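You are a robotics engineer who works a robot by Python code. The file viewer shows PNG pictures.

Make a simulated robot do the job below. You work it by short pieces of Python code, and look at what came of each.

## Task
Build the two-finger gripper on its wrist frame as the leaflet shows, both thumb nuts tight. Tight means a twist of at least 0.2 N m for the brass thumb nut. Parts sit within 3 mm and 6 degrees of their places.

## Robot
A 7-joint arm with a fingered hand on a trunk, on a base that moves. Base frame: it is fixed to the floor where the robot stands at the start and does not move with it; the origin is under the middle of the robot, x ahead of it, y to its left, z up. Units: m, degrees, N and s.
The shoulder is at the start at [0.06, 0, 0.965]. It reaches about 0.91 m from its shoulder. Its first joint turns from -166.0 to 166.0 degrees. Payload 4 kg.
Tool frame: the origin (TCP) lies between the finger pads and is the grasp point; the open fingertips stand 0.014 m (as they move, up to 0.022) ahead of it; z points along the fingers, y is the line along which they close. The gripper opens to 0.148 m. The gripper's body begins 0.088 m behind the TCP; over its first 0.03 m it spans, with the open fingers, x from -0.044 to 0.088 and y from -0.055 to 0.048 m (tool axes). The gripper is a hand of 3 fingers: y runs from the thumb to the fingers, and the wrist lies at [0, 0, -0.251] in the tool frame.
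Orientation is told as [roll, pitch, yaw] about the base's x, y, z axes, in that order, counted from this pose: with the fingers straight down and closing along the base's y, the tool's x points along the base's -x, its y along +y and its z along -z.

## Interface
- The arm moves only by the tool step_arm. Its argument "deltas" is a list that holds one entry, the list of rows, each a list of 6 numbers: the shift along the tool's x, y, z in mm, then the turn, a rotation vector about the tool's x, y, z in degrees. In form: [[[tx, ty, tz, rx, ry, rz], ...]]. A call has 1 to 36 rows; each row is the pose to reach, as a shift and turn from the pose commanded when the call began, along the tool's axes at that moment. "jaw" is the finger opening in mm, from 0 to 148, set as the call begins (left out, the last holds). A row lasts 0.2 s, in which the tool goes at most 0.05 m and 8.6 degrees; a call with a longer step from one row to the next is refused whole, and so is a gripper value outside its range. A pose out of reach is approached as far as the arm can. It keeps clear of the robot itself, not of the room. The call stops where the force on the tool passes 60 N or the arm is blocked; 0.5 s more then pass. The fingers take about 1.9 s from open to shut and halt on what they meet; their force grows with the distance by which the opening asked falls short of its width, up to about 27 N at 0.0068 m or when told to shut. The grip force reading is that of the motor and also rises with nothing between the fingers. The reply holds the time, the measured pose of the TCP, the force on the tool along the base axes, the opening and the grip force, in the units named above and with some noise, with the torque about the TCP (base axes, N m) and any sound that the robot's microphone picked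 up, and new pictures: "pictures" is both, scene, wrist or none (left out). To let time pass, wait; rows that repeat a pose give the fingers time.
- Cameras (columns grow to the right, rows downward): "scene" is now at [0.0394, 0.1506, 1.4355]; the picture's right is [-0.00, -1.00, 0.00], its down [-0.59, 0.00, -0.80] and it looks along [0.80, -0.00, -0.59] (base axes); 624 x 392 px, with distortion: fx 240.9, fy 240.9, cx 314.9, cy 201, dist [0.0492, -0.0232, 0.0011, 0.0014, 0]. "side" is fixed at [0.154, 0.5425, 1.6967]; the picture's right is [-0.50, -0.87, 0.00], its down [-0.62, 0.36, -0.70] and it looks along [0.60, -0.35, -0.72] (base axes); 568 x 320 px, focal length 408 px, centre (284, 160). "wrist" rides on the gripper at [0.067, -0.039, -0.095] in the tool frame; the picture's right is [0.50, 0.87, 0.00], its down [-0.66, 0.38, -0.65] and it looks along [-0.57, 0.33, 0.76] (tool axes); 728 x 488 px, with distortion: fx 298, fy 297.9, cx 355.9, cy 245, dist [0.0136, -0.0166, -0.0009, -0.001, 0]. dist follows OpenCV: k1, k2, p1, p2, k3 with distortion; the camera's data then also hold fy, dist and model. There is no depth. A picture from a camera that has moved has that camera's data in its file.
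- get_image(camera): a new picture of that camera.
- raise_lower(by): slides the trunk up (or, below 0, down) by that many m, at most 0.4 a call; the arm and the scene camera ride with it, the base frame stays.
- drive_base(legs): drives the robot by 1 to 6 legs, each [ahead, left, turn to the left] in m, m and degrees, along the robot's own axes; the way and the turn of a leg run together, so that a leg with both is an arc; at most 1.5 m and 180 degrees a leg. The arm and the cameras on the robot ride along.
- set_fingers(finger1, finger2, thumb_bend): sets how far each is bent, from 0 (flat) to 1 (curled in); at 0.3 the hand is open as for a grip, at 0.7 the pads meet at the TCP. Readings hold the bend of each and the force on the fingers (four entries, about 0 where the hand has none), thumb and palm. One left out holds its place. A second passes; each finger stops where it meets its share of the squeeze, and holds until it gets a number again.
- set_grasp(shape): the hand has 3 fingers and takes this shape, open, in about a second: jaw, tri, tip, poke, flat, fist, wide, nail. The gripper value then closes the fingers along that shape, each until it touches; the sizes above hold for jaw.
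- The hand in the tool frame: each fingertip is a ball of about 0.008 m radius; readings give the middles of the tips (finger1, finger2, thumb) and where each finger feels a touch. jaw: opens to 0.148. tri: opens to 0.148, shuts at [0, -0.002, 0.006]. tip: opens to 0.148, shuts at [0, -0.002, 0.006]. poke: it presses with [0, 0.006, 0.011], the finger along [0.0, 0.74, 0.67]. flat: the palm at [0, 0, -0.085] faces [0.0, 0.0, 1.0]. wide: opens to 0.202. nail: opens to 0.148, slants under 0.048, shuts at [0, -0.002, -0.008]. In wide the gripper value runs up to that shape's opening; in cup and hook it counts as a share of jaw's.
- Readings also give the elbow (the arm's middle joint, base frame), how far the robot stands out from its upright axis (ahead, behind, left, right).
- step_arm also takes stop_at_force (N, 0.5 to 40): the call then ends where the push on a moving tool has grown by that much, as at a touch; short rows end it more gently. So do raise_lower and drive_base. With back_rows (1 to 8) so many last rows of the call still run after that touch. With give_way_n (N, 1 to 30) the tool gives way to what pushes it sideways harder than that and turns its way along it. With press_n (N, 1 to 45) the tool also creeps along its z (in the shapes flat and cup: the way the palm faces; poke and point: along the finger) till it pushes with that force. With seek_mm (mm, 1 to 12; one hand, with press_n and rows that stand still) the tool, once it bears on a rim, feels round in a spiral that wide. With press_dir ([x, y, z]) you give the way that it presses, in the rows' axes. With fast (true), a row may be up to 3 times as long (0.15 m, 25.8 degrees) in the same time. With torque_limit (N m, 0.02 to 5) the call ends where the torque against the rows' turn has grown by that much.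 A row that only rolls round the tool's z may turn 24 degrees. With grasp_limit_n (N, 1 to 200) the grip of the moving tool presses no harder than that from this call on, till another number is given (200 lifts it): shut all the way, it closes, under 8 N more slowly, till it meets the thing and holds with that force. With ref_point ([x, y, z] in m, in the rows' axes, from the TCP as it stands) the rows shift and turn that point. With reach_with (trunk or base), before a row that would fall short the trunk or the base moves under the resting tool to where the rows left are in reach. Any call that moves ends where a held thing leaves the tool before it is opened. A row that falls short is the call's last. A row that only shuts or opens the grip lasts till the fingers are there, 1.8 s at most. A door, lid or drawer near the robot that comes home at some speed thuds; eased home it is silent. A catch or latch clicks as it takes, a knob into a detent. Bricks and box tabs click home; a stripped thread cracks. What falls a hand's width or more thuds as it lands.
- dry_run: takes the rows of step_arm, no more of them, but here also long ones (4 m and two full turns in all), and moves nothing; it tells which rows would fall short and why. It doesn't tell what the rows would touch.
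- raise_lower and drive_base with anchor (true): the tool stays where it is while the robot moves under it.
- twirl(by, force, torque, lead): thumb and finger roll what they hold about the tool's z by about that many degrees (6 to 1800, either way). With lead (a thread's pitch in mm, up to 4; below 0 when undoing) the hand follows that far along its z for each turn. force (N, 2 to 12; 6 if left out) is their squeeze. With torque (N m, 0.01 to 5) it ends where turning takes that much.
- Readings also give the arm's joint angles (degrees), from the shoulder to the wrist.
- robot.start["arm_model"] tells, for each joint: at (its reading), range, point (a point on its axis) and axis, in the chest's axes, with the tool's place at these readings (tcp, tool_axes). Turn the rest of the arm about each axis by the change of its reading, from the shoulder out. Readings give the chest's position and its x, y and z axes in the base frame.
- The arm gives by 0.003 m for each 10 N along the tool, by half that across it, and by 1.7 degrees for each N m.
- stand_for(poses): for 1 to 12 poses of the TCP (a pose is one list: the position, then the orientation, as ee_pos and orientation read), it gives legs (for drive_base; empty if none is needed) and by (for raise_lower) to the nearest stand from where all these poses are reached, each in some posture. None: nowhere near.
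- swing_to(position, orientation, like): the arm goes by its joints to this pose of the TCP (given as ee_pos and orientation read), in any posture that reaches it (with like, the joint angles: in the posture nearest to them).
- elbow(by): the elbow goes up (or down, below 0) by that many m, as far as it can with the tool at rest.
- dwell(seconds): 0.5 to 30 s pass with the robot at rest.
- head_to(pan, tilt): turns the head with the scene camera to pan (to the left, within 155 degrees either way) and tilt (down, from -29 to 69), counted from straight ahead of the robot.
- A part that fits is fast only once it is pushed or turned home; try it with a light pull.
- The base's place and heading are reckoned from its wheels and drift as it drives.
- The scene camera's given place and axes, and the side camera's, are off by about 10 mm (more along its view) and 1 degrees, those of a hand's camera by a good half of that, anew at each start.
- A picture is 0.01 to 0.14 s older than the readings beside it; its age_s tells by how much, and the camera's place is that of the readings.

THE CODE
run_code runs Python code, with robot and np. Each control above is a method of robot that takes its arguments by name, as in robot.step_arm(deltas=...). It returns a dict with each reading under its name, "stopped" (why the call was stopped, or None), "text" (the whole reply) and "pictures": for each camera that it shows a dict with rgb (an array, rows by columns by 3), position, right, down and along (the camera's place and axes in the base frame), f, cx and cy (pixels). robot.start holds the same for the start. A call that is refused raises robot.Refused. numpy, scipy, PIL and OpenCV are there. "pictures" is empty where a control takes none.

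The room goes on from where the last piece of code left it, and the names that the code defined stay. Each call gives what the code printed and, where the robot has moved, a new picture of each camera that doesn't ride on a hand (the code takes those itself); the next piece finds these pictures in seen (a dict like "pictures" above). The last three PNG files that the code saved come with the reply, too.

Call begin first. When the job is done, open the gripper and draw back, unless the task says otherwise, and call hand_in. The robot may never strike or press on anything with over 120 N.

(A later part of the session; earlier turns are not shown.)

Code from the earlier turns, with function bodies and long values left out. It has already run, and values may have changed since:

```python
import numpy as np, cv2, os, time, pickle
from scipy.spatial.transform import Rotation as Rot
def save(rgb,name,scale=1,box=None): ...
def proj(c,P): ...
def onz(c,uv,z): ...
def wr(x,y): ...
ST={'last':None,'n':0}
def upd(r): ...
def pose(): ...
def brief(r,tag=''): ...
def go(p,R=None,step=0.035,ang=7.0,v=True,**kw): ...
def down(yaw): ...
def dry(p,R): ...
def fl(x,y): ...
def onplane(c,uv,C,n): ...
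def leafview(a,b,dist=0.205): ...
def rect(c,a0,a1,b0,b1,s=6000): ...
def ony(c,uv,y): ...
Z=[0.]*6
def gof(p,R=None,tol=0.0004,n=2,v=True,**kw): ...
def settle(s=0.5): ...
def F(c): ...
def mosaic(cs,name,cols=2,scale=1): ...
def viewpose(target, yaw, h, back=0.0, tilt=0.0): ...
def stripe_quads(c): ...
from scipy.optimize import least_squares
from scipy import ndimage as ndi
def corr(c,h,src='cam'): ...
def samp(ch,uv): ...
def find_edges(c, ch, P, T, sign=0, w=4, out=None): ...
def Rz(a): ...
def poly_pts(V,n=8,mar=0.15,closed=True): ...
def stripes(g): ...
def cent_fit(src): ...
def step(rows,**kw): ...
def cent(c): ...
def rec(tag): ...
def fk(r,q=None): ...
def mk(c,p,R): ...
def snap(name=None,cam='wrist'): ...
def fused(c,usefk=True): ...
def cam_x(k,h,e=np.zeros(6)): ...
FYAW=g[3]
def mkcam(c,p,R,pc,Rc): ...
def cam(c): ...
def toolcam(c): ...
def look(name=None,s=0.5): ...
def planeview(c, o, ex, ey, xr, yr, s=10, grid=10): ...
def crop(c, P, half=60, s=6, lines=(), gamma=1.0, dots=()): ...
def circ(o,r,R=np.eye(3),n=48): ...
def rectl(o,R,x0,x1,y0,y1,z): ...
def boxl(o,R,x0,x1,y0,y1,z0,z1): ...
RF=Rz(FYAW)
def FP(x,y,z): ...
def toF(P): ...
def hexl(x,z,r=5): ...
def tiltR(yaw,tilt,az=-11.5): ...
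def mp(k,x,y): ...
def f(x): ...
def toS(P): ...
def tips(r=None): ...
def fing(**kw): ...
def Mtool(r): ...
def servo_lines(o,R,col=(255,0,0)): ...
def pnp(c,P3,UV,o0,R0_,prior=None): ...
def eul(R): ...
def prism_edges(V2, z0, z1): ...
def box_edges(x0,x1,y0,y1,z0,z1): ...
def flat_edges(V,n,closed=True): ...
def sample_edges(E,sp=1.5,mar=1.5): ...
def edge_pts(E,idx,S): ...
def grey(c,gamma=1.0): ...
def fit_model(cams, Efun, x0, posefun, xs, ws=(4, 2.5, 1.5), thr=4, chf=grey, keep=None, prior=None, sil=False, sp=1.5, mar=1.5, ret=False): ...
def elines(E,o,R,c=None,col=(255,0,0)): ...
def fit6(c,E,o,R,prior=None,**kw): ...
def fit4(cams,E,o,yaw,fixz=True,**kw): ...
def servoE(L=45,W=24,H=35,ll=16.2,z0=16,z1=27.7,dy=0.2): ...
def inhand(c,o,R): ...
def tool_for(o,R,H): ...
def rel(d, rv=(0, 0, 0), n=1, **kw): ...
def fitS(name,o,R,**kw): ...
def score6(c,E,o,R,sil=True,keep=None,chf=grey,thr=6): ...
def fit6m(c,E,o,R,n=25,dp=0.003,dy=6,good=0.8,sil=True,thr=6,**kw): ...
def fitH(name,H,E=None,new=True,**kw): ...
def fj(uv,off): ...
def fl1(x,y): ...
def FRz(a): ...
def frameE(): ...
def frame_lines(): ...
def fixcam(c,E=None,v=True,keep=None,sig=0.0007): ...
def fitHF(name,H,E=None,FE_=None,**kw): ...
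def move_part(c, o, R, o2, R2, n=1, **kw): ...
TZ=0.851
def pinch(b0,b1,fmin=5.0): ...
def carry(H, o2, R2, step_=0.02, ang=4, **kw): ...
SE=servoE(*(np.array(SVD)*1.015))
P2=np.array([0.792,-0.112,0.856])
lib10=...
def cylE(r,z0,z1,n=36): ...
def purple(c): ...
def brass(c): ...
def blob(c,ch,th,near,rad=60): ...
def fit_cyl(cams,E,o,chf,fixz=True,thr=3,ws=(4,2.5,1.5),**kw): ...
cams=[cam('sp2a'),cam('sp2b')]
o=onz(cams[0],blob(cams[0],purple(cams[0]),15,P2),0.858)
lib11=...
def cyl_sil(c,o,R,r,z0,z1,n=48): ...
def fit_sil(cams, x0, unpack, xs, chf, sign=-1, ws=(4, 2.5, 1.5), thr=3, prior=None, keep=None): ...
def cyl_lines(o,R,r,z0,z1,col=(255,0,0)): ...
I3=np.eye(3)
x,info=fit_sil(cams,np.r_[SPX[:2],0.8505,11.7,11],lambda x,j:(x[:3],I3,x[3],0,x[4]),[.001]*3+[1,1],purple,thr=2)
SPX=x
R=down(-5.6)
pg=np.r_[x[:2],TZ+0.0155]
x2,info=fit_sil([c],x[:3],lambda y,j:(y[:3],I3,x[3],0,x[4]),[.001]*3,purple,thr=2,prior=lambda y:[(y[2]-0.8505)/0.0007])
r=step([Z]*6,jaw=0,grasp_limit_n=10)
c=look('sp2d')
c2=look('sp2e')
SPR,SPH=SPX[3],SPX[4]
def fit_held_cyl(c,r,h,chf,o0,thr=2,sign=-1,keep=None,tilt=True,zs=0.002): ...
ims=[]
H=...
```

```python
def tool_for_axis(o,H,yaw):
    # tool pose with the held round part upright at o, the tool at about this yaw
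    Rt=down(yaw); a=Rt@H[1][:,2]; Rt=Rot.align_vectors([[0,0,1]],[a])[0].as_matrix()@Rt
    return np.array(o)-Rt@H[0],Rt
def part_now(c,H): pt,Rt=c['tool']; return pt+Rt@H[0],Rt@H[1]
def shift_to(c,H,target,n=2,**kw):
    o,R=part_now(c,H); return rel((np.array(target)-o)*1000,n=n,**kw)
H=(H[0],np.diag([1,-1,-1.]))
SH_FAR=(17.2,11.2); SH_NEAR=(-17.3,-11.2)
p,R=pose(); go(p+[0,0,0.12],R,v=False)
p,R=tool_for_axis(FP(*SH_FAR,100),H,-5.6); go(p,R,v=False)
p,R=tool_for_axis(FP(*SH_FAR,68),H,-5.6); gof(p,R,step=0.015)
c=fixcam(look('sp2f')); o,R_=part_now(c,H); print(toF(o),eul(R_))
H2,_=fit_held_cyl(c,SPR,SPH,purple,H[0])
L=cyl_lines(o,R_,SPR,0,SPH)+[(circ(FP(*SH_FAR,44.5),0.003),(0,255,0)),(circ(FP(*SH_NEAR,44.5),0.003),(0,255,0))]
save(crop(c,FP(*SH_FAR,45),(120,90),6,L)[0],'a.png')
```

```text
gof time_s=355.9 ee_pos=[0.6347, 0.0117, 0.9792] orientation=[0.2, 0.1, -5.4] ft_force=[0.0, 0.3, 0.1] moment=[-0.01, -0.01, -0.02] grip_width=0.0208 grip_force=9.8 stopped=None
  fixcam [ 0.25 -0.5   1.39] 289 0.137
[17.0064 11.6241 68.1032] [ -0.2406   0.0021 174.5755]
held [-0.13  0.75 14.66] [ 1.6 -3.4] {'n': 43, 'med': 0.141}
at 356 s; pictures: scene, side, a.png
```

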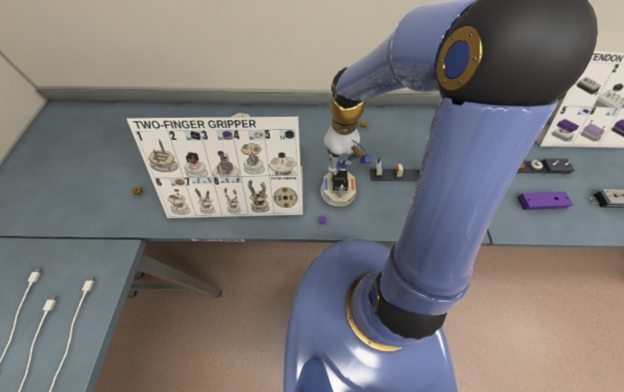

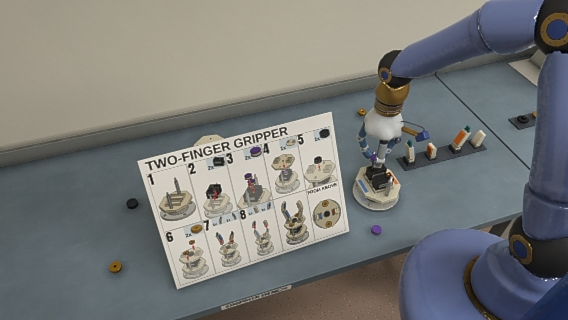

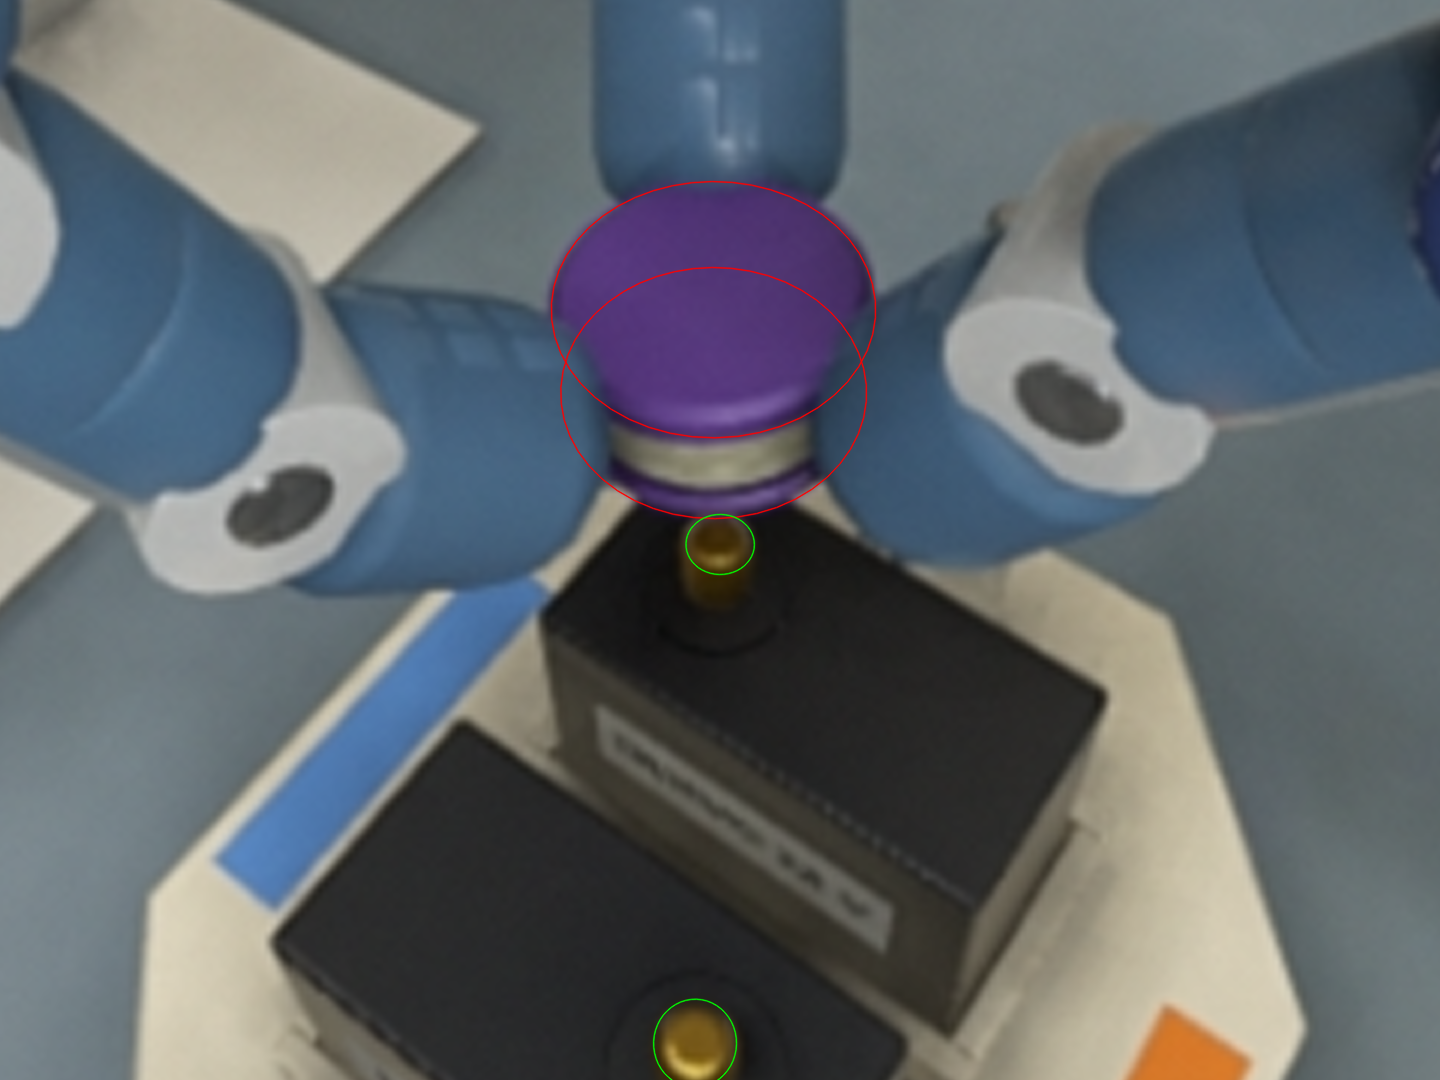

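```python
def approach(name,H,tgt,zs,tol=0.45,FE_=None,tries=3):
    # bring the held part's base to (tgt,z) in frame mm, checked by the picture
    for z in zs:
        for i in range(tries if z==zs[-1] else 1):
            c=fixcam(look(name),FE_,v=False); o,R=part_now(c,H); e=toF(o)-[*tgt,z]
            print('  at',toF(o).round(2),ST['last']['mean force'])
            if z==zs[-1] and np.linalg.norm(e[:2])<tol and abs(e[2])<1.5: return c
            if np.linalg.norm(e)<2.5:
                rel([0,0,4],n=1); rel(RF@(-e)+[0,0,-4],n=3)
            else: shift_to(c,H,FP(*tgt,z),n=max(3,int(abs(e[2])/4)))
    c=fixcam(look(name),FE_,v=False); print('  at',toF(part_now(c,H)[0]).round(2)); return c
SH_FAR=(17.1,11.45)
c=approach('sp2g',H,SH_FAR,[48])
r=rel([0,0,-13],n=9,stop_at_force=3); brief(r)
c=fixcam(look('sp2h')); o,R_=part_now(c,H); print(toF(o),ST['last']['mean force'])
H2,_=fit_held_cyl(c,SPR,SPH,purple,H[0])
save(crop(c,FP(*SH_FAR,45),(120,90),6,cyl_lines(o,R_,SPR,0,SPH))[0],'a.png')
```

```text
at [17.01 11.61 68.07] [0.03, 0.07, 0.22]
  at [17.55 10.97 47.1 ] [0.23, -0.06, 0.01]
  at [17.76 11.15 49.45] [-0.18, -0.39, -0.1]
  at [16.2  11.8  46.86]
 time_s=365.2 ee_pos=[0.6347, 0.0099, 0.9483] orientation=[0.2, 0.1, -5.4] ft_force=[-0.4, -0.8, 1.4] moment=[-0.01, -0.01, 0.0] grip_width=0.021 grip_force=9.9 stopped=stopped in row 9: the force on the tool changed by as much as was asked; the commanded pose now lies on the row's line, as far along as the tool got
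  fixcam [0.15 0.07 1.36] 236 0.135
[16.6335 11.4135 37.1644] [0.28, -0.17, 1.21]
held [-0.23  0.7  13.12] [-0.1 -3.5] {'n': 43, 'med': 0.153}
at 366 s; pictures: scene, side, a.png
```

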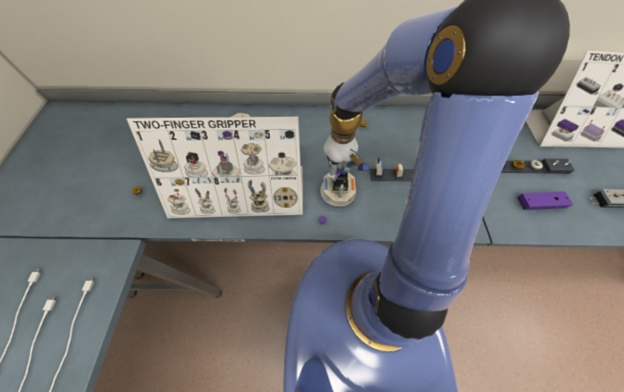

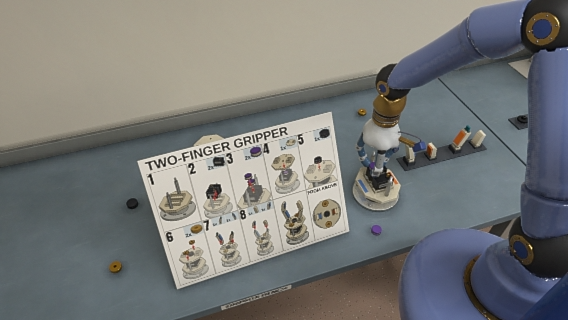

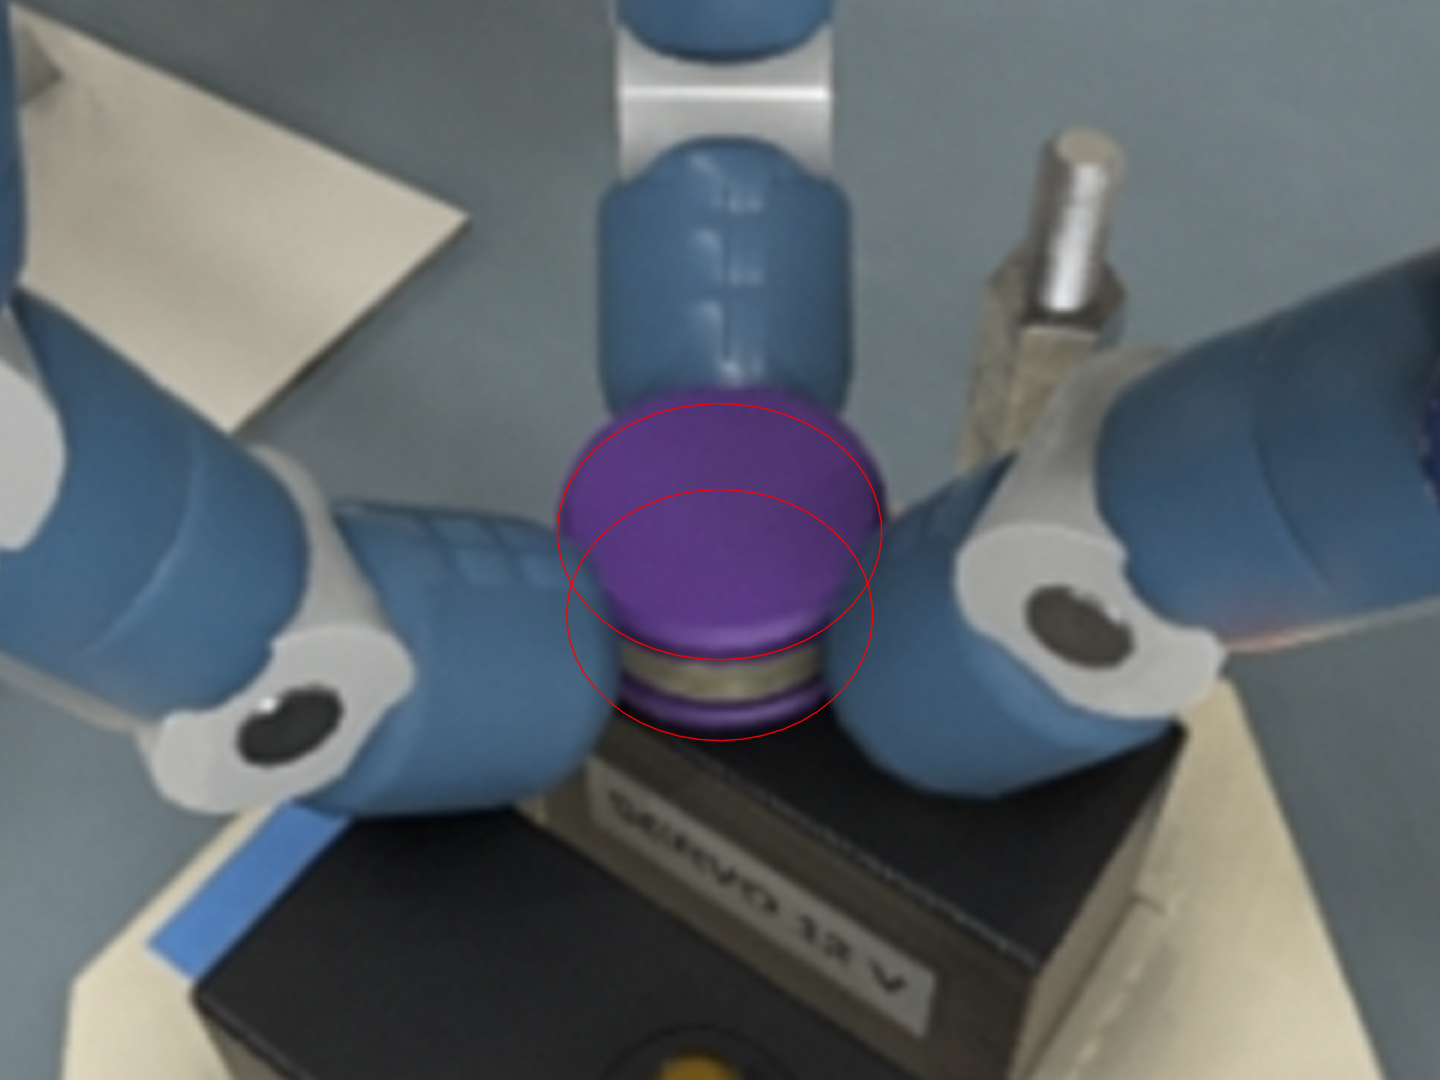

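```python
def sounds(r): return [l for l in r['text'].split('\n') if l.split(':')[0] not in KNOWN]
KNOWN={'time_s','ee_pos','orientation','ft_force','mean force','moment','grip_width','grip_force','shape','bend','finger forces','fingertips','touch','joint angles','elbow',"joints allow a turn about the tool's z of",'trunk travel left (down, up)','robot x, y, heading','stands out','chest position','chest axes','head pan, tilt'}
_upd=upd
def upd(r):
    if r.get('ee_pos') is not None:
        ST['last']=r; s_=sounds(r)
        if s_: print('   >>',r['time_s'],s_)
    return r
r=step([Z]*8,press_n=12,grasp_limit_n=18); brief(r); print(tips(),r['finger forces'],r.get('touch'))
c=fixcam(look('sp2i')); 
H2,_=fit_held_cyl(c,SPR,SPH,purple,np.array([0,0.0007,0.012])); o,R_=part_now(c,H2); print(toF(o),toF(c['tool'][0]),ST['last']['mean force'])
save(crop(c,FP(*SH_FAR,45),(120,90),6,cyl_lines(o,R_,SPR,0,SPH))[0],'a.png')
```

```text
time_s=367.7 ee_pos=[0.634, 0.0098, 0.9484] orientation=[-0.2, -0.2, -5.4] ft_force=[0.7, -1.8, 10.9] moment=[-0.23, 0.03, 0.02] grip_width=0.022 grip_force=18.1 stopped=None
(r16.8 a33 z4.0) (r14.9 a152 z3.9) (r15.5 a-91 z3.8) [16.3, 15.6, 0.1, 0.0, 25.8, 0.0] [[0.0108, 0.0055, 0.003], [-0.0091, 0.0069, 0.0027], [0.0003, -0.0132, 0.0078]]
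  fixcam [ 0.72 -0.01  0.52] 231 0.15
held [ 0.32  1.29 11.34] [-2.2 -2.4] {'n': 41, 'med': 0.163}
[16.8989 11.1057 39.4919] [17.3088  9.8988 50.834 ] [0.72, -1.56, 11.19]
at 368 s; pictures: scene, side, a.png
```

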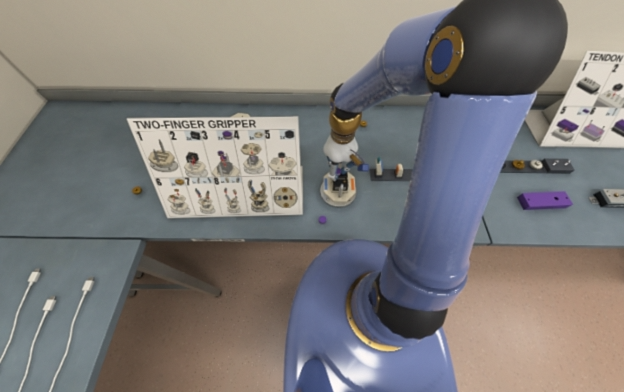

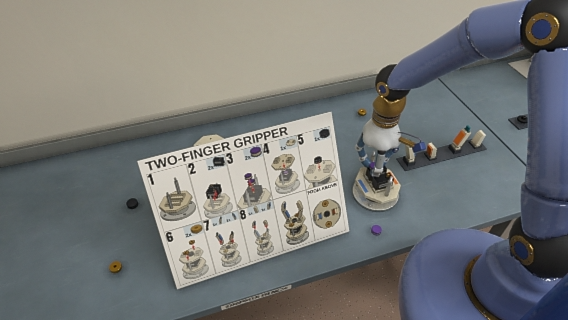

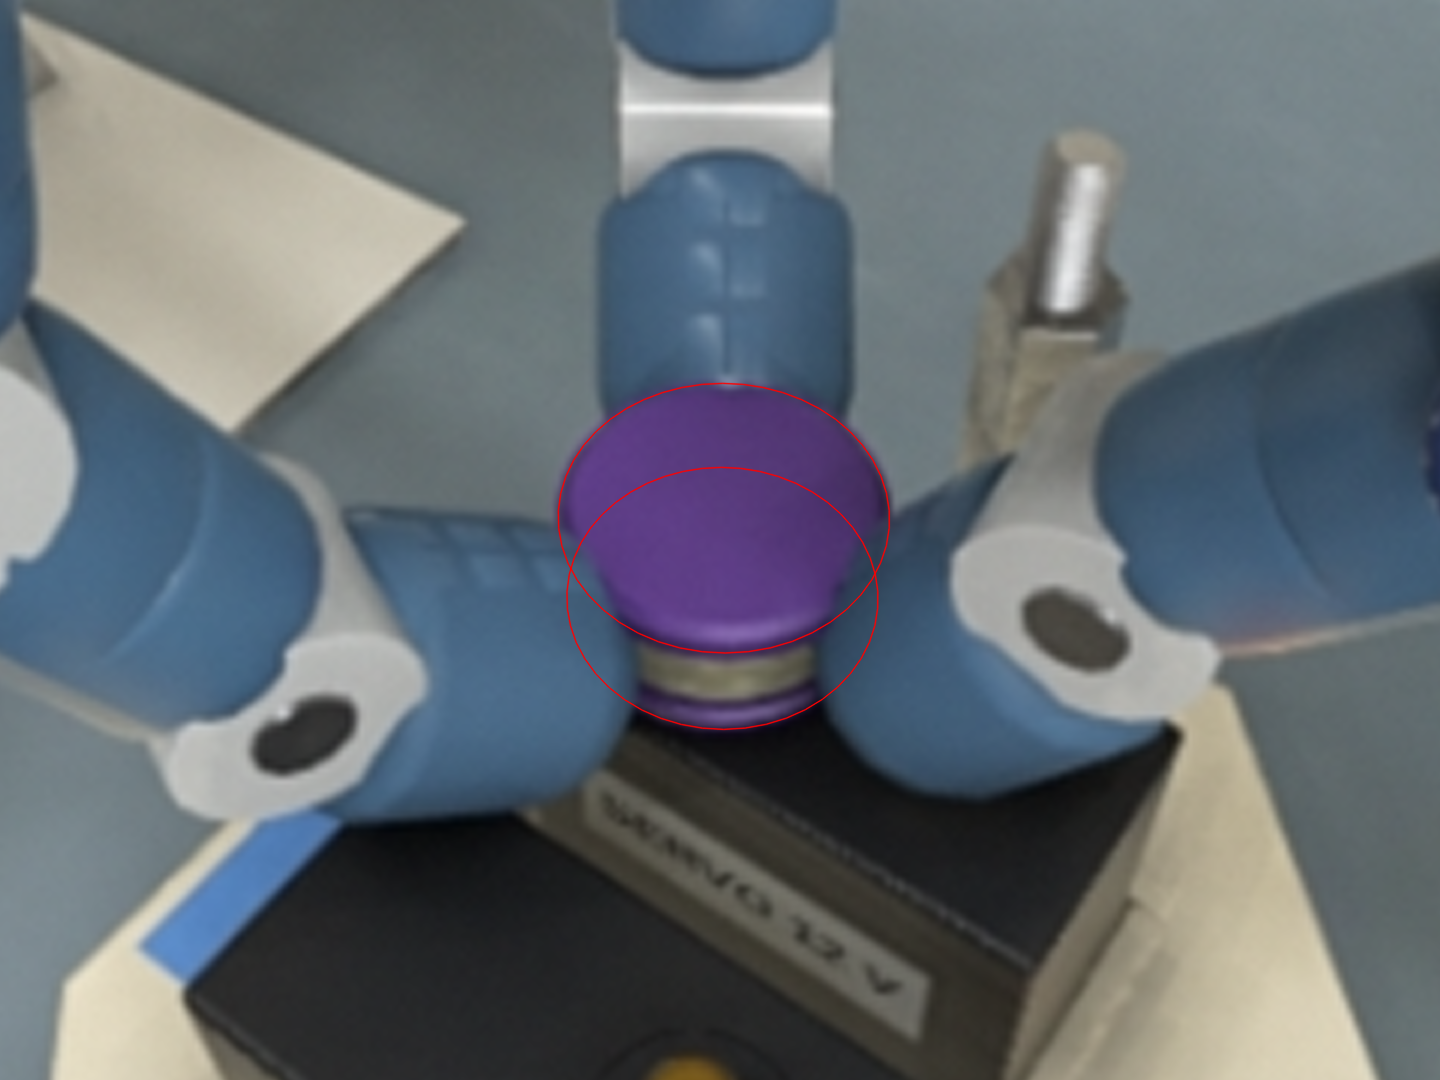

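```python
rel([0,0,3]); r=step([Z]*3,jaw=50); rel([0,0,45],n=3)
step([Z],jaw=90)
ks=[]
for i,(yaw,h,back,tl) in enumerate([(-5,0.055,0.03,0),(48,0.035,0.075,32)]):
    p,R=viewpose(FP(17,11,44),yaw,h,back,tl); t_=dry(p,R); print(t_[:60])
    if t_.startswith('every'): go(p,R,v=False); look(f'c{i}'); ks.append(f'c{i}')
cams=[fixcam(cam(k)) for k in ks]
x,info=fit_sil(cams,FP(17,11.4,39),lambda x,j:(x[:3],I3,SPR,0,SPH),[.001]*3,purple,thr=2); print(toF(x),info)
mosaic([crop(c,FP(10,5,42),60,6,cyl_lines(x,I3,SPR,0,SPH)[:0])[0] for c in cams],'a.png')
```

```text
every row is in reach
fingertips at the last pose, as now be
every row is in reach
fingertips at the last pose, as now be
  fixcam [ 0.52 -0.1   1.42] 272 0.126
  fixcam [1.01 0.11 0.74] 230 0.54
[16.8181 10.9366 37.7985] {'n': 90, 'med': 0.271}
at 377 s; pictures: scene, side, a.png
```

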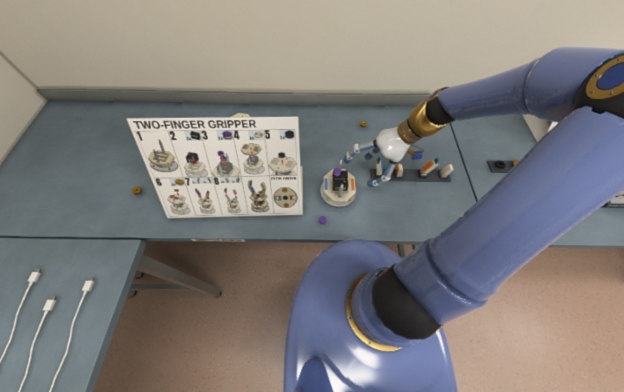

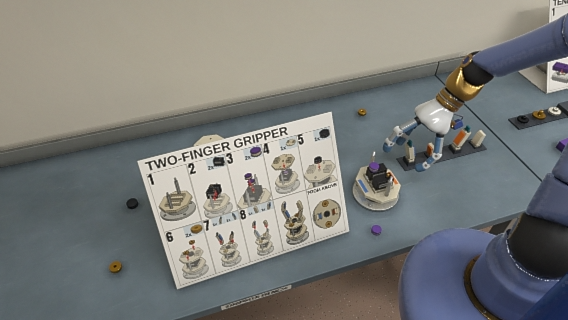

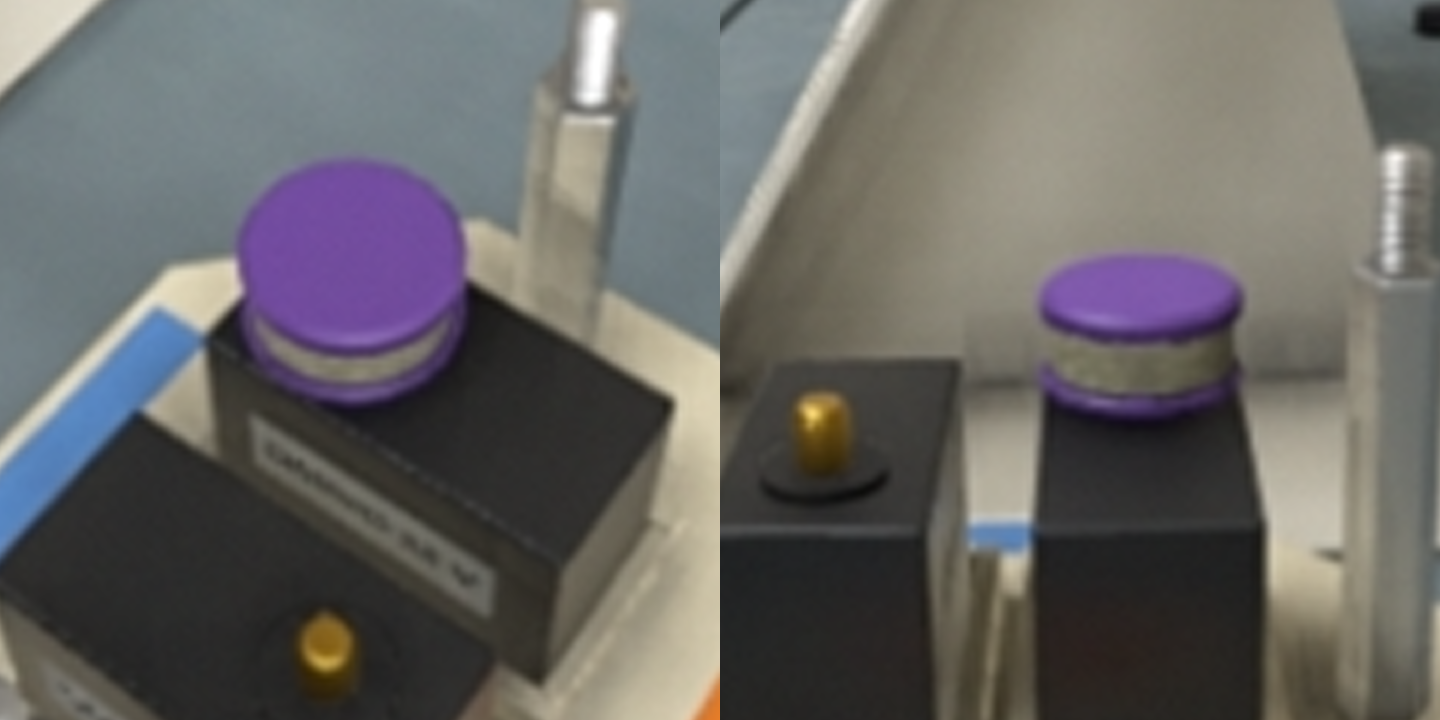

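```python
def press_top(P,yaw,force,h=0.02,name=None):
    R=down(yaw); p=np.array(P)+[0,0,0.014]
    gof(p+[0,0,h],R,v=False)
    r=rel([0,0,-(h*1000+4)],n=10,stop_at_force=3); c=fixcam(look('pt0'),v=False); print('touch',toF(c['tool'][0]).round(2),ST['last']['mean force'],tips(),bool(r['stopped']))
    for fN in force:
        r=step([Z]*7,press_n=fN); c=fixcam(look('pt1'),v=False); print('press',fN,toF(c['tool'][0]).round(2),ST['last']['mean force'],tips())
    r=step([Z]*6,press_n=2); c=fixcam(look('pt2'),v=False); print('after',toF(c['tool'][0]).round(2),ST['last']['mean force'],tips())
    rel([0,0,25],n=3)
go(FP(17,-20,120),down(20),v=False); step([Z]*2,jaw=0,grasp_limit_n=200)
press_top(FP(17,11,49),-5.6,[10,18])
```

```text
>> 387.2 ['heard: snap', "stopped in row 9: the force on the tool changed by as much as was asked; the commanded pose now lies on the row's line, as far along as the tool got"]
touch [19.23 10.8  65.86] [0.05, 0.07, 1.78] (r6.7 a40 z6.3) (r7.3 a134 z5.2) (r3.0 a-102 z6.0) True
press 10 [19.11 10.8  65.58] [-0.14, -0.32, 9.31] (r7.2 a49 z5.7) (r7.3 a134 z5.2) (r2.4 a-92 z4.8)
press 18 [19.15 10.87 65.39] [-0.37, -0.67, 16.99] (r7.2 a49 z5.7) (r7.3 a134 z5.2) (r2.4 a-92 z4.8)
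after [19.22 10.9  65.67] [-0.04, -0.17, 2.88] (r7.2 a49 z5.7) (r7.3 a134 z5.2) (r2.4 a-92 z4.8)
at 395 s; pictures: scene, side
```

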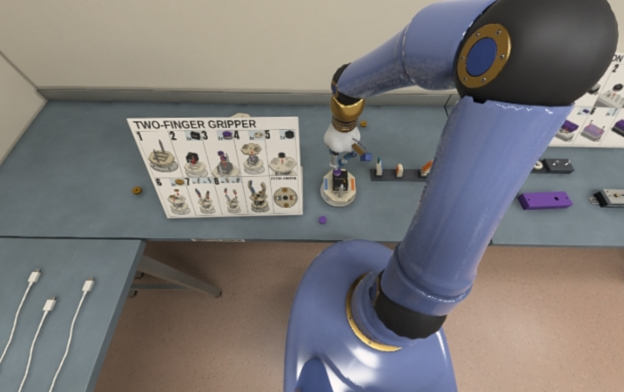

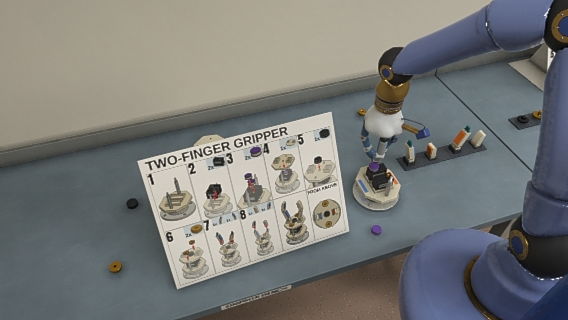

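```python
HIST=[]
def upd(r):
    if r.get('ee_pos') is not None:
        ST['last']=r; s_=sounds(r); HIST.append({k:v for k,v in r.items() if k!='pictures'})
        if s_: print('   >>',r['time_s'],[x[:70] for x in s_],[k for k in r if 'heard' in k or 'sound' in k])
    return r
go(FP(-17,11,95),down(-41),v=False)
press_top(FP(-17,11,36),-41,[10,20])
```

```text
>> 400.3 ['stopped in row 10: the force on the tool changed by as much as was ask'] []
touch [-16.13  11.96  52.99] [-0.3, 0.13, 0.69] (r7.2 a49 z5.7) (r7.3 a134 z5.2) (r2.4 a-92 z4.8) True
press 10 [-16.84  12.47  51.65] [-1.22, -0.65, 8.94] (r7.2 a49 z5.7) (r7.3 a134 z5.2) (r2.4 a-92 z4.8)
press 20 [-16.72  12.52  51.52] [-3.39, -0.32, 20.21] (r7.2 a49 z5.7) (r7.3 a134 z5.2) (r2.4 a-92 z4.8)
after [-16.85  12.44  51.92] [-1.74, 0.25, 3.04] (r7.2 a49 z5.7) (r7.3 a134 z5.2) (r2.4 a-92 z4.8)
at 408 s; pictures: scene, side
```

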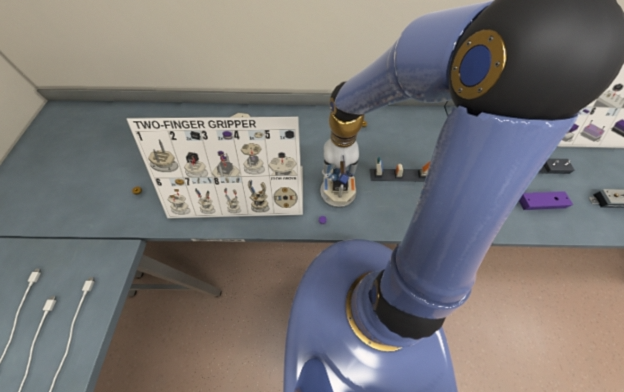

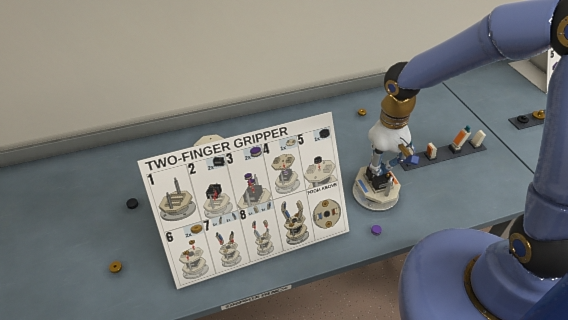

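```python
rel([0,0,25],n=2); step([Z],jaw=148)
fing(finger1=0.49,thumb_bend=0.49,finger2=0.3)
R=down(FYAW-30); pg=FP(-17.3,0,25)-R@Mtool(35.2)
gof(pg+[0,0,0.04],R,v=False); r=gof(pg,R,stop_at_force=4)
pinch(0.55,0.575)
c=fixcam(look('pull0')); o,R_,info=fit6m(c,SE,FP(-17.3,0,0.5),FRz(-90),keep=lambda P,j:P[:,2]>9); print(toF(o),info['score'],ST['last']['mean force'])
r=rel([0,0,3],n=3,stop_at_force=4); 
c=fixcam(look('pull1')); o,R_,info=fit6m(c,SE,FP(-17.3,0,2),FRz(-90),keep=lambda P,j:P[:,2]>9); print(toF(o),info['score'],ST['last']['mean force'])
```

```text
{'finger1': 0.49, 'thumb_bend': 0.49, 'finger2': 0.3} [0.44, 0.3, 0.36] (r56.0 a30 z8.8) (r82.4 a150 z5.8) (r62.1 a-90 z8.3) [0.1, 0.0, 0.1, 0.1, 0.0, 0.1] 0.0867 0.1 None
gof time_s=416.6 ee_pos=[0.6161, 0.0036, 0.9264] orientation=[-0.2, 0.0, -41.5] ft_force=[-0.2, -0.2, 0.9] moment=[-0.02, 0.01, 0.0] grip_width=0.0659 grip_force=0.0 stopped=None
{'finger1': 0.55, 'thumb_bend': 0.55} [0.55, 0.3, 0.55] (r36.1 a32 z6.2) (r82.4 a150 z5.8) (r35.4 a-90 z5.9) [0.1, 0.0, 0.0, 0.0, 0.0, 0.0] 0.0476 0.2 None
{'finger1': 0.575, 'thumb_bend': 0.575} [0.57, 0.3, 0.56] (r32.4 a31 z6.4) (r82.4 a150 z5.8) (r32.6 a-89 z5.9) [7.4, 0.1, 0.1, 0.0, 6.5, 0.0] 0.042 6.8 None
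pinch (r32.4 a31 z6.4) (r82.4 a150 z5.8) (r32.6 a-89 z5.9) [7.3, 0.1, 0.0, 0.0, 6.5, 0.1]
  fixcam [-0.2  -0.74  0.46] 199 0.241
[-16.4711  -0.2844   0.7478] 0.7342657342657343 [-0.4, 0.74, -0.04]
  fixcam [-0.11 -0.09  0.36] 180 0.193
[-16.3754  -0.1861   3.403 ] 0.5594405594405595 [0.32, 1.52, -1.25]
at 421 s; pictures: scene, side
```

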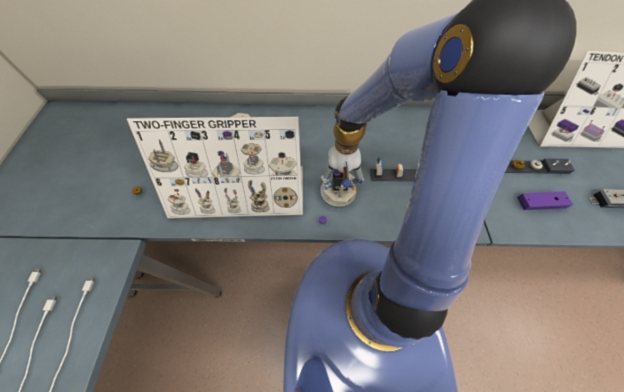

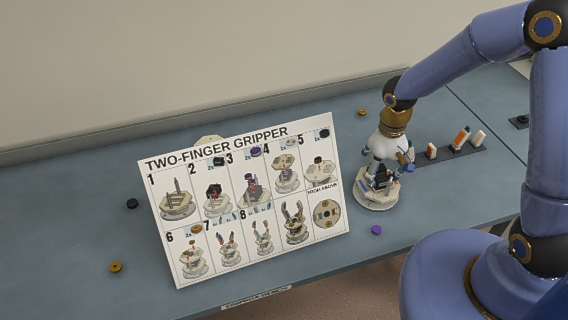

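```python
r=rel([0,0,-6],n=4,stop_at_force=4)
r=step([Z]*5,press_n=5)
rel([0,0,1]); fing(finger1=0.49,thumb_bend=0.49)
rel([0,0,70],n=4); step([Z]*2,jaw=0)
press_top(FP(-17,9,36),-41,[20,34])
go(FP(-17,0,110),down(-41),v=False,jaw=70)
P1=np.array([0.521,0.075,0.856])
ks=[]
for nm,yaw,h,back in [('sp1a',-10,0.12,0.02)]:
    p,R=viewpose(P1,yaw,h,back,0); print(dry(p,R)[:200]); 
    go(p+[0,0,0.03],R,v=False); go(p,R,v=False); c=look(nm); print(ST['last']['joint angles'])
save(F(c),'a.png',2)
```

```text
>> 422.9 ['stopped in row 4: the force on the tool changed by as much as was aske'] []
{'finger1': 0.49, 'thumb_bend': 0.49} [0.49, 0.3, 0.48] (r46.9 a31 z5.9) (r82.4 a150 z5.8) (r46.9 a-89 z5.8) [0.0, 0.0, 0.0, 0.0, 0.0, 0.0] 0.0666 0.1 None
   >> 436.5 ['stopped in row 10: the force on the tool changed by as much as was ask'] []
touch [-17.86   7.91  52.43] [0.17, 0.14, 1.02] (r6.8 a61 z6.3) (r7.4 a156 z5.5) (r4.3 a-95 z5.4) True
press 20 [-18.06   8.23  51.75] [-0.68, -0.25, 21.18] (r6.8 a61 z6.3) (r7.2 a155 z5.9) (r4.3 a-95 z5.4)
press 34 [-18.3    8.28  51.62] [-1.72, -1.34, 34.14] (r6.0 a64 z4.8) (r7.2 a155 z5.9) (r4.1 a-96 z5.2)
after [-18.21   8.29  51.93] [0.18, -0.18, 3.24] (r6.1 a60 z6.4) (r7.2 a155 z5.9) (r4.2 a-91 z6.2)
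every row is in reach
fingertips at the last pose, as now bent (base frame): [[0.474, 0.091, 0.971], [0.536, 0.079, 0.971], [0.495, 0.028, 0.971]]
[4.8, 0.9, 30.3, 142.1, -0.2, 36.9, -65.5]
at 448 s; pictures: scene, side, a.png
```

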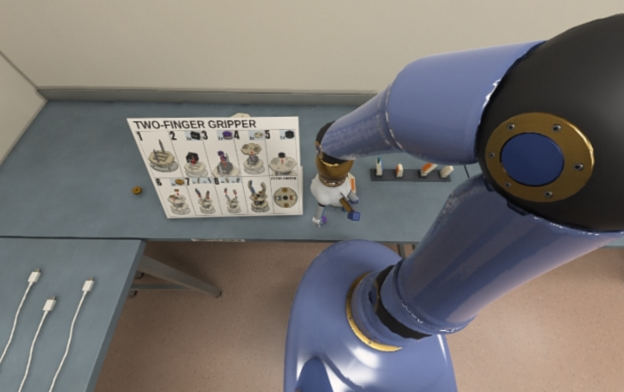

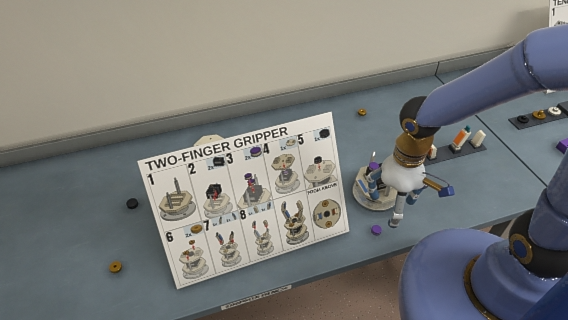

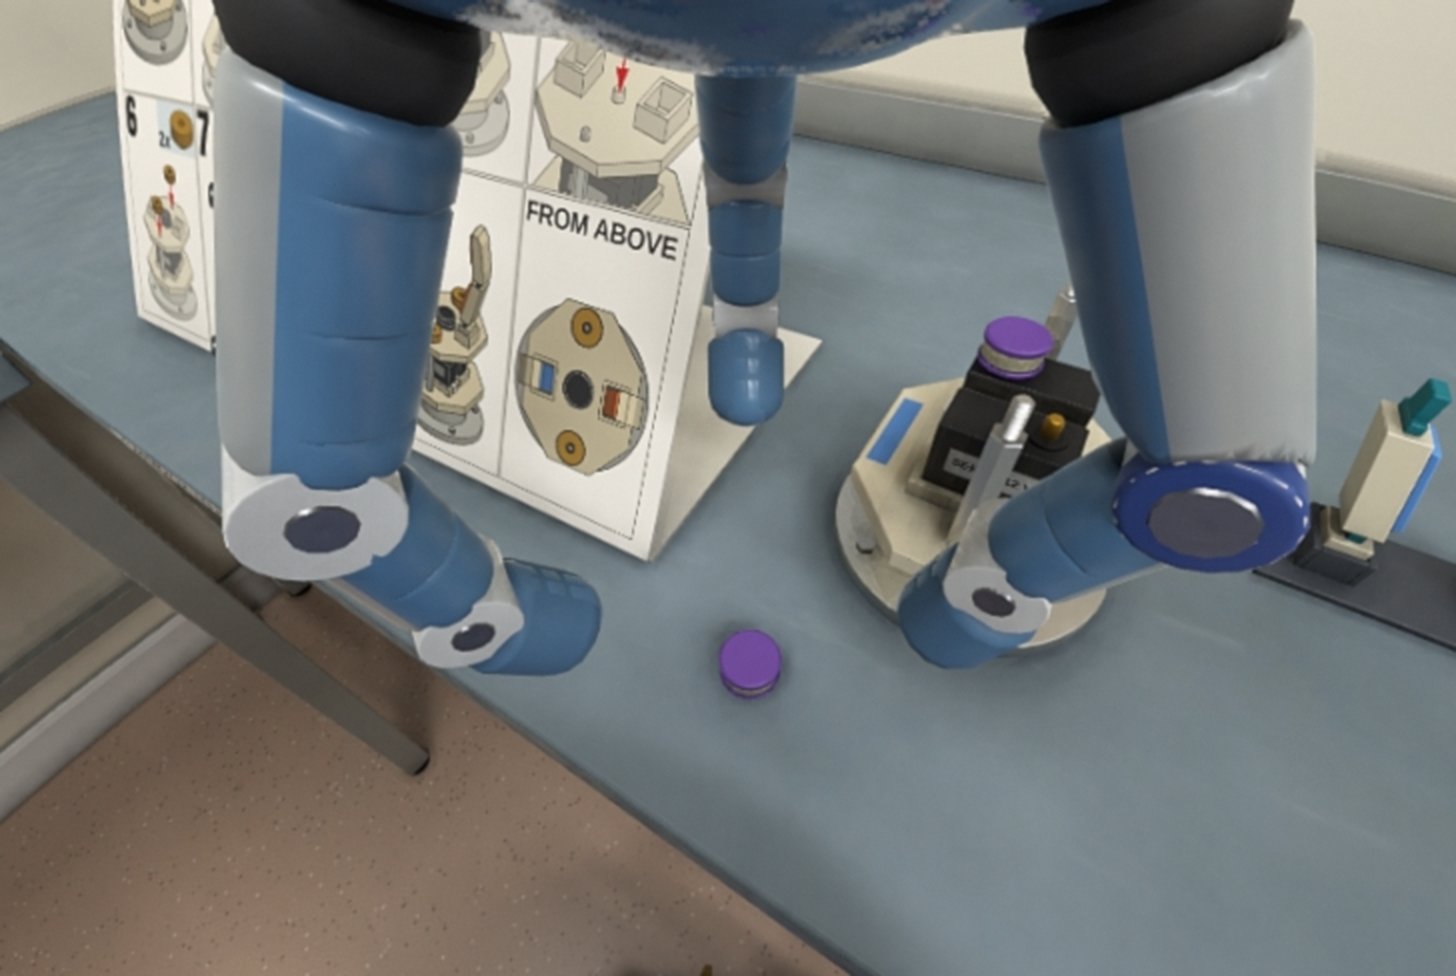

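```python
def pick_round(name,o,r_,h_,chf,yaw,jaw=44,sign=-1,thr=2,lim=10,zb=0.8497):
    R=down(yaw); step([Z],jaw=jaw)
    gof(np.r_[o[:2],TZ+0.045],R,v=False,step=0.02); c=look(name+'a')
    x,info=fit_sil([c],np.r_[o[:2],zb],lambda y,j:(y[:3],I3,r_,0,h_),[.001]*3,chf,sign=sign,thr=thr,ws=(6,4,2.5,1.5),prior=lambda y:[(y[2]-zb)/0.0005]); print(x,info)
    r=gof(np.r_[x[:2],TZ+0.017],R,v=False,stop_at_force=3); c=look(name+'b')
    x,info=fit_sil([c],x,lambda y,j:(y[:3],I3,r_,0,h_),[.001]*3,chf,sign=sign,thr=thr,prior=lambda y:[(y[2]-zb)/0.0005]); print(x,info,'tool',c['tool'][0])
    e=(x-c['tool'][0])[:2]*1000
    if np.linalg.norm(e)>1.2: rel([*e,0])
    r=step([Z]*5,press_n=2); print(r['ee_pos'],r.get('mean force'),tips())
    r=step([Z]*6,jaw=0,grasp_limit_n=lim); print(r['grip_width'],tips(),r['finger forces'])
    rel([0,0,16],n=2); c=look(name+'c'); print(ST['last']['grip_width'],tips(),ST['last']['finger forces'])
    H,tcam=fit_held_cyl(c,r_,h_,chf,np.array([0,0,0.0147]),thr=thr,sign=sign)
    save(crop(tcam,H[0],(90,70),7,cyl_lines(*H,r_,0,h_))[0],'a.png')
    return H
o=onz(c,blob(c,purple(c),15,P1,30),0.858); print(o)
print(dry(np.r_[o[:2],0.865],down(-22))[:100])
H=pick_round('sp1',o,SPR,SPH,purple,-22)
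```

```text
[0.5213 0.0757 0.858 ]
every row is in reach
fingertips at the last pose, as now bent (base frame): [[0.495, 0.109, 0.859],
[0.522  0.0764 0.8497] {'n': 46, 'med': 0.087}
[0.5221 0.0768 0.8498] {'n': 45, 'med': 0.094} tool [0.5226 0.076  0.8688]
[0.5218, 0.0758, 0.8654] [-0.06, -0.01, -0.17] (r30.2 a29 z5.6) (r29.9 a150 z6.2) (r29.9 a-90 z6.4)
0.0207 (r17.6 a32 z6.7) (r15.6 a149 z6.0) (r18.0 a-91 z4.1) [9.0, 8.8, 0.0, 0.1, 9.0, 0.0]
0.0213 (r15.8 a28 z5.3) (r15.7 a154 z6.0) (r18.0 a-91 z4.1) [9.5, 8.6, 0.1, 0.0, 9.7, 0.1]
held [ 0.7  -0.91 15.16] [-0.  -0.1] {'n': 43, 'med': 0.119}
at 460 s; pictures: scene, side, a.png
```

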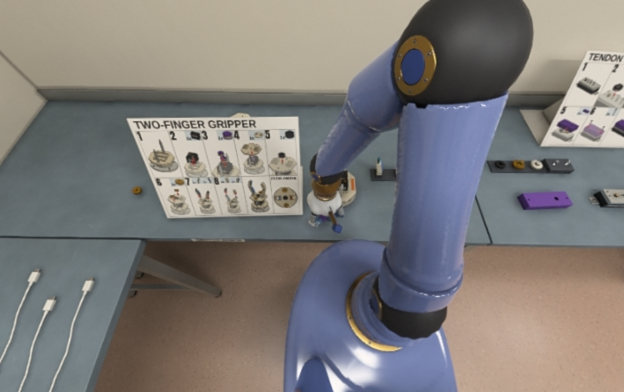

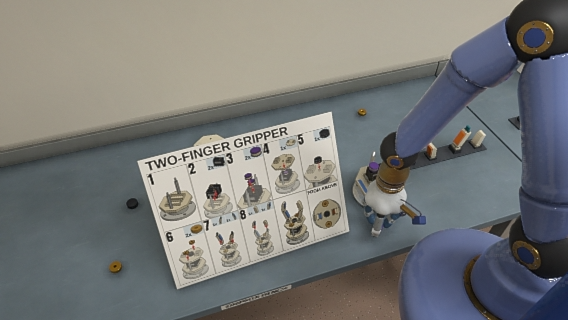

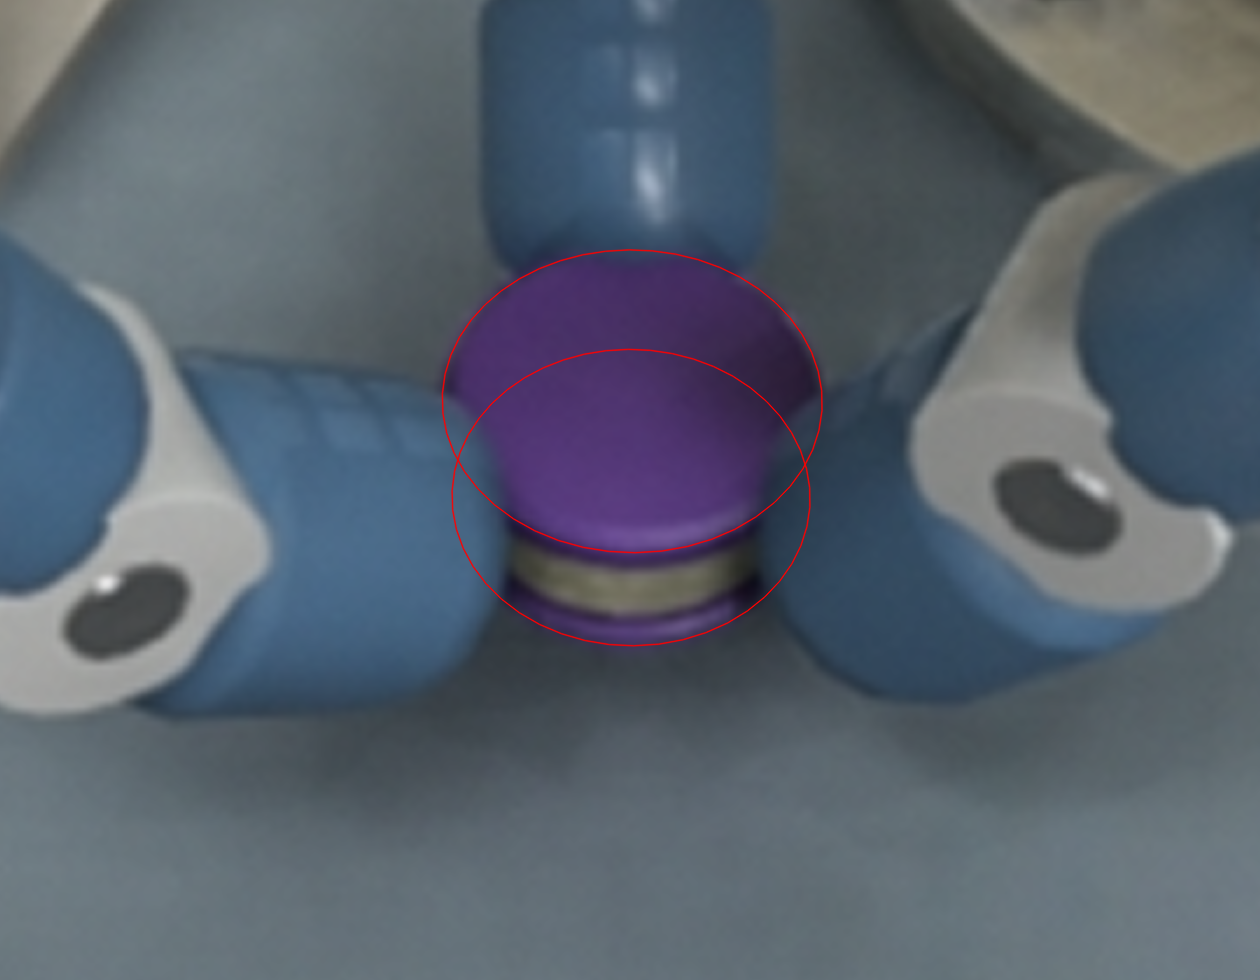

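```python
H=(H[0],np.diag([1,-1,-1.]))
p,R=pose(); go(p+[0,-0.005,0.12],R,v=False,step=0.02)
p,R=tool_for_axis(FP(*SH_NEAR,100),H,54); print(dry(p,R)[:100]); go(p,R,v=False)
p,R=tool_for_axis(FP(*SH_NEAR,68),H,54); gof(p,R,step=0.015); print(ST['last']['joint angles'])
c=fixcam(look('sp1f')); o,R_=part_now(c,H); print(toF(o),eul(R_))
H2,_=fit_held_cyl(c,SPR,SPH,purple,H[0])
L=cyl_lines(o,R_,SPR,0,SPH)+[(circ(FP(*SH_NEAR,44.5),0.003),(0,255,0))]+cyl_lines(FP(17,11,37.8),I3,SPR,0,SPH,(0,255,0))
save(crop(c,FP(*SH_NEAR,50),(120,90),6,L)[0],'a.png')
```

```text
every row is in reach
fingertips at the last pose, as now bent (base frame): [[0.581, -0.011, 1.007]
gof time_s=466.1 ee_pos=[0.5954, -0.004, 0.9808] orientation=[0.2, 0.0, 54.1] ft_force=[-0.7, -0.5, 0.3] moment=[-0.05, -0.01, 0.01] grip_width=0.0205 grip_force=10.0 stopped=None
[13.1, 13.9, 25.7, 125.5, -8.8, 42.4, -136.8]
  fixcam [0.63 0.01 0.73] 176 0.173
[-17.4917 -11.039   68.6747] [  -0.1031   -0.0022 -125.9325]
held [ 0.71 -0.61 15.35] [-0.2 -4.9] {'n': 43, 'med': 0.104}
at 467 s; pictures: scene, side, a.png
```

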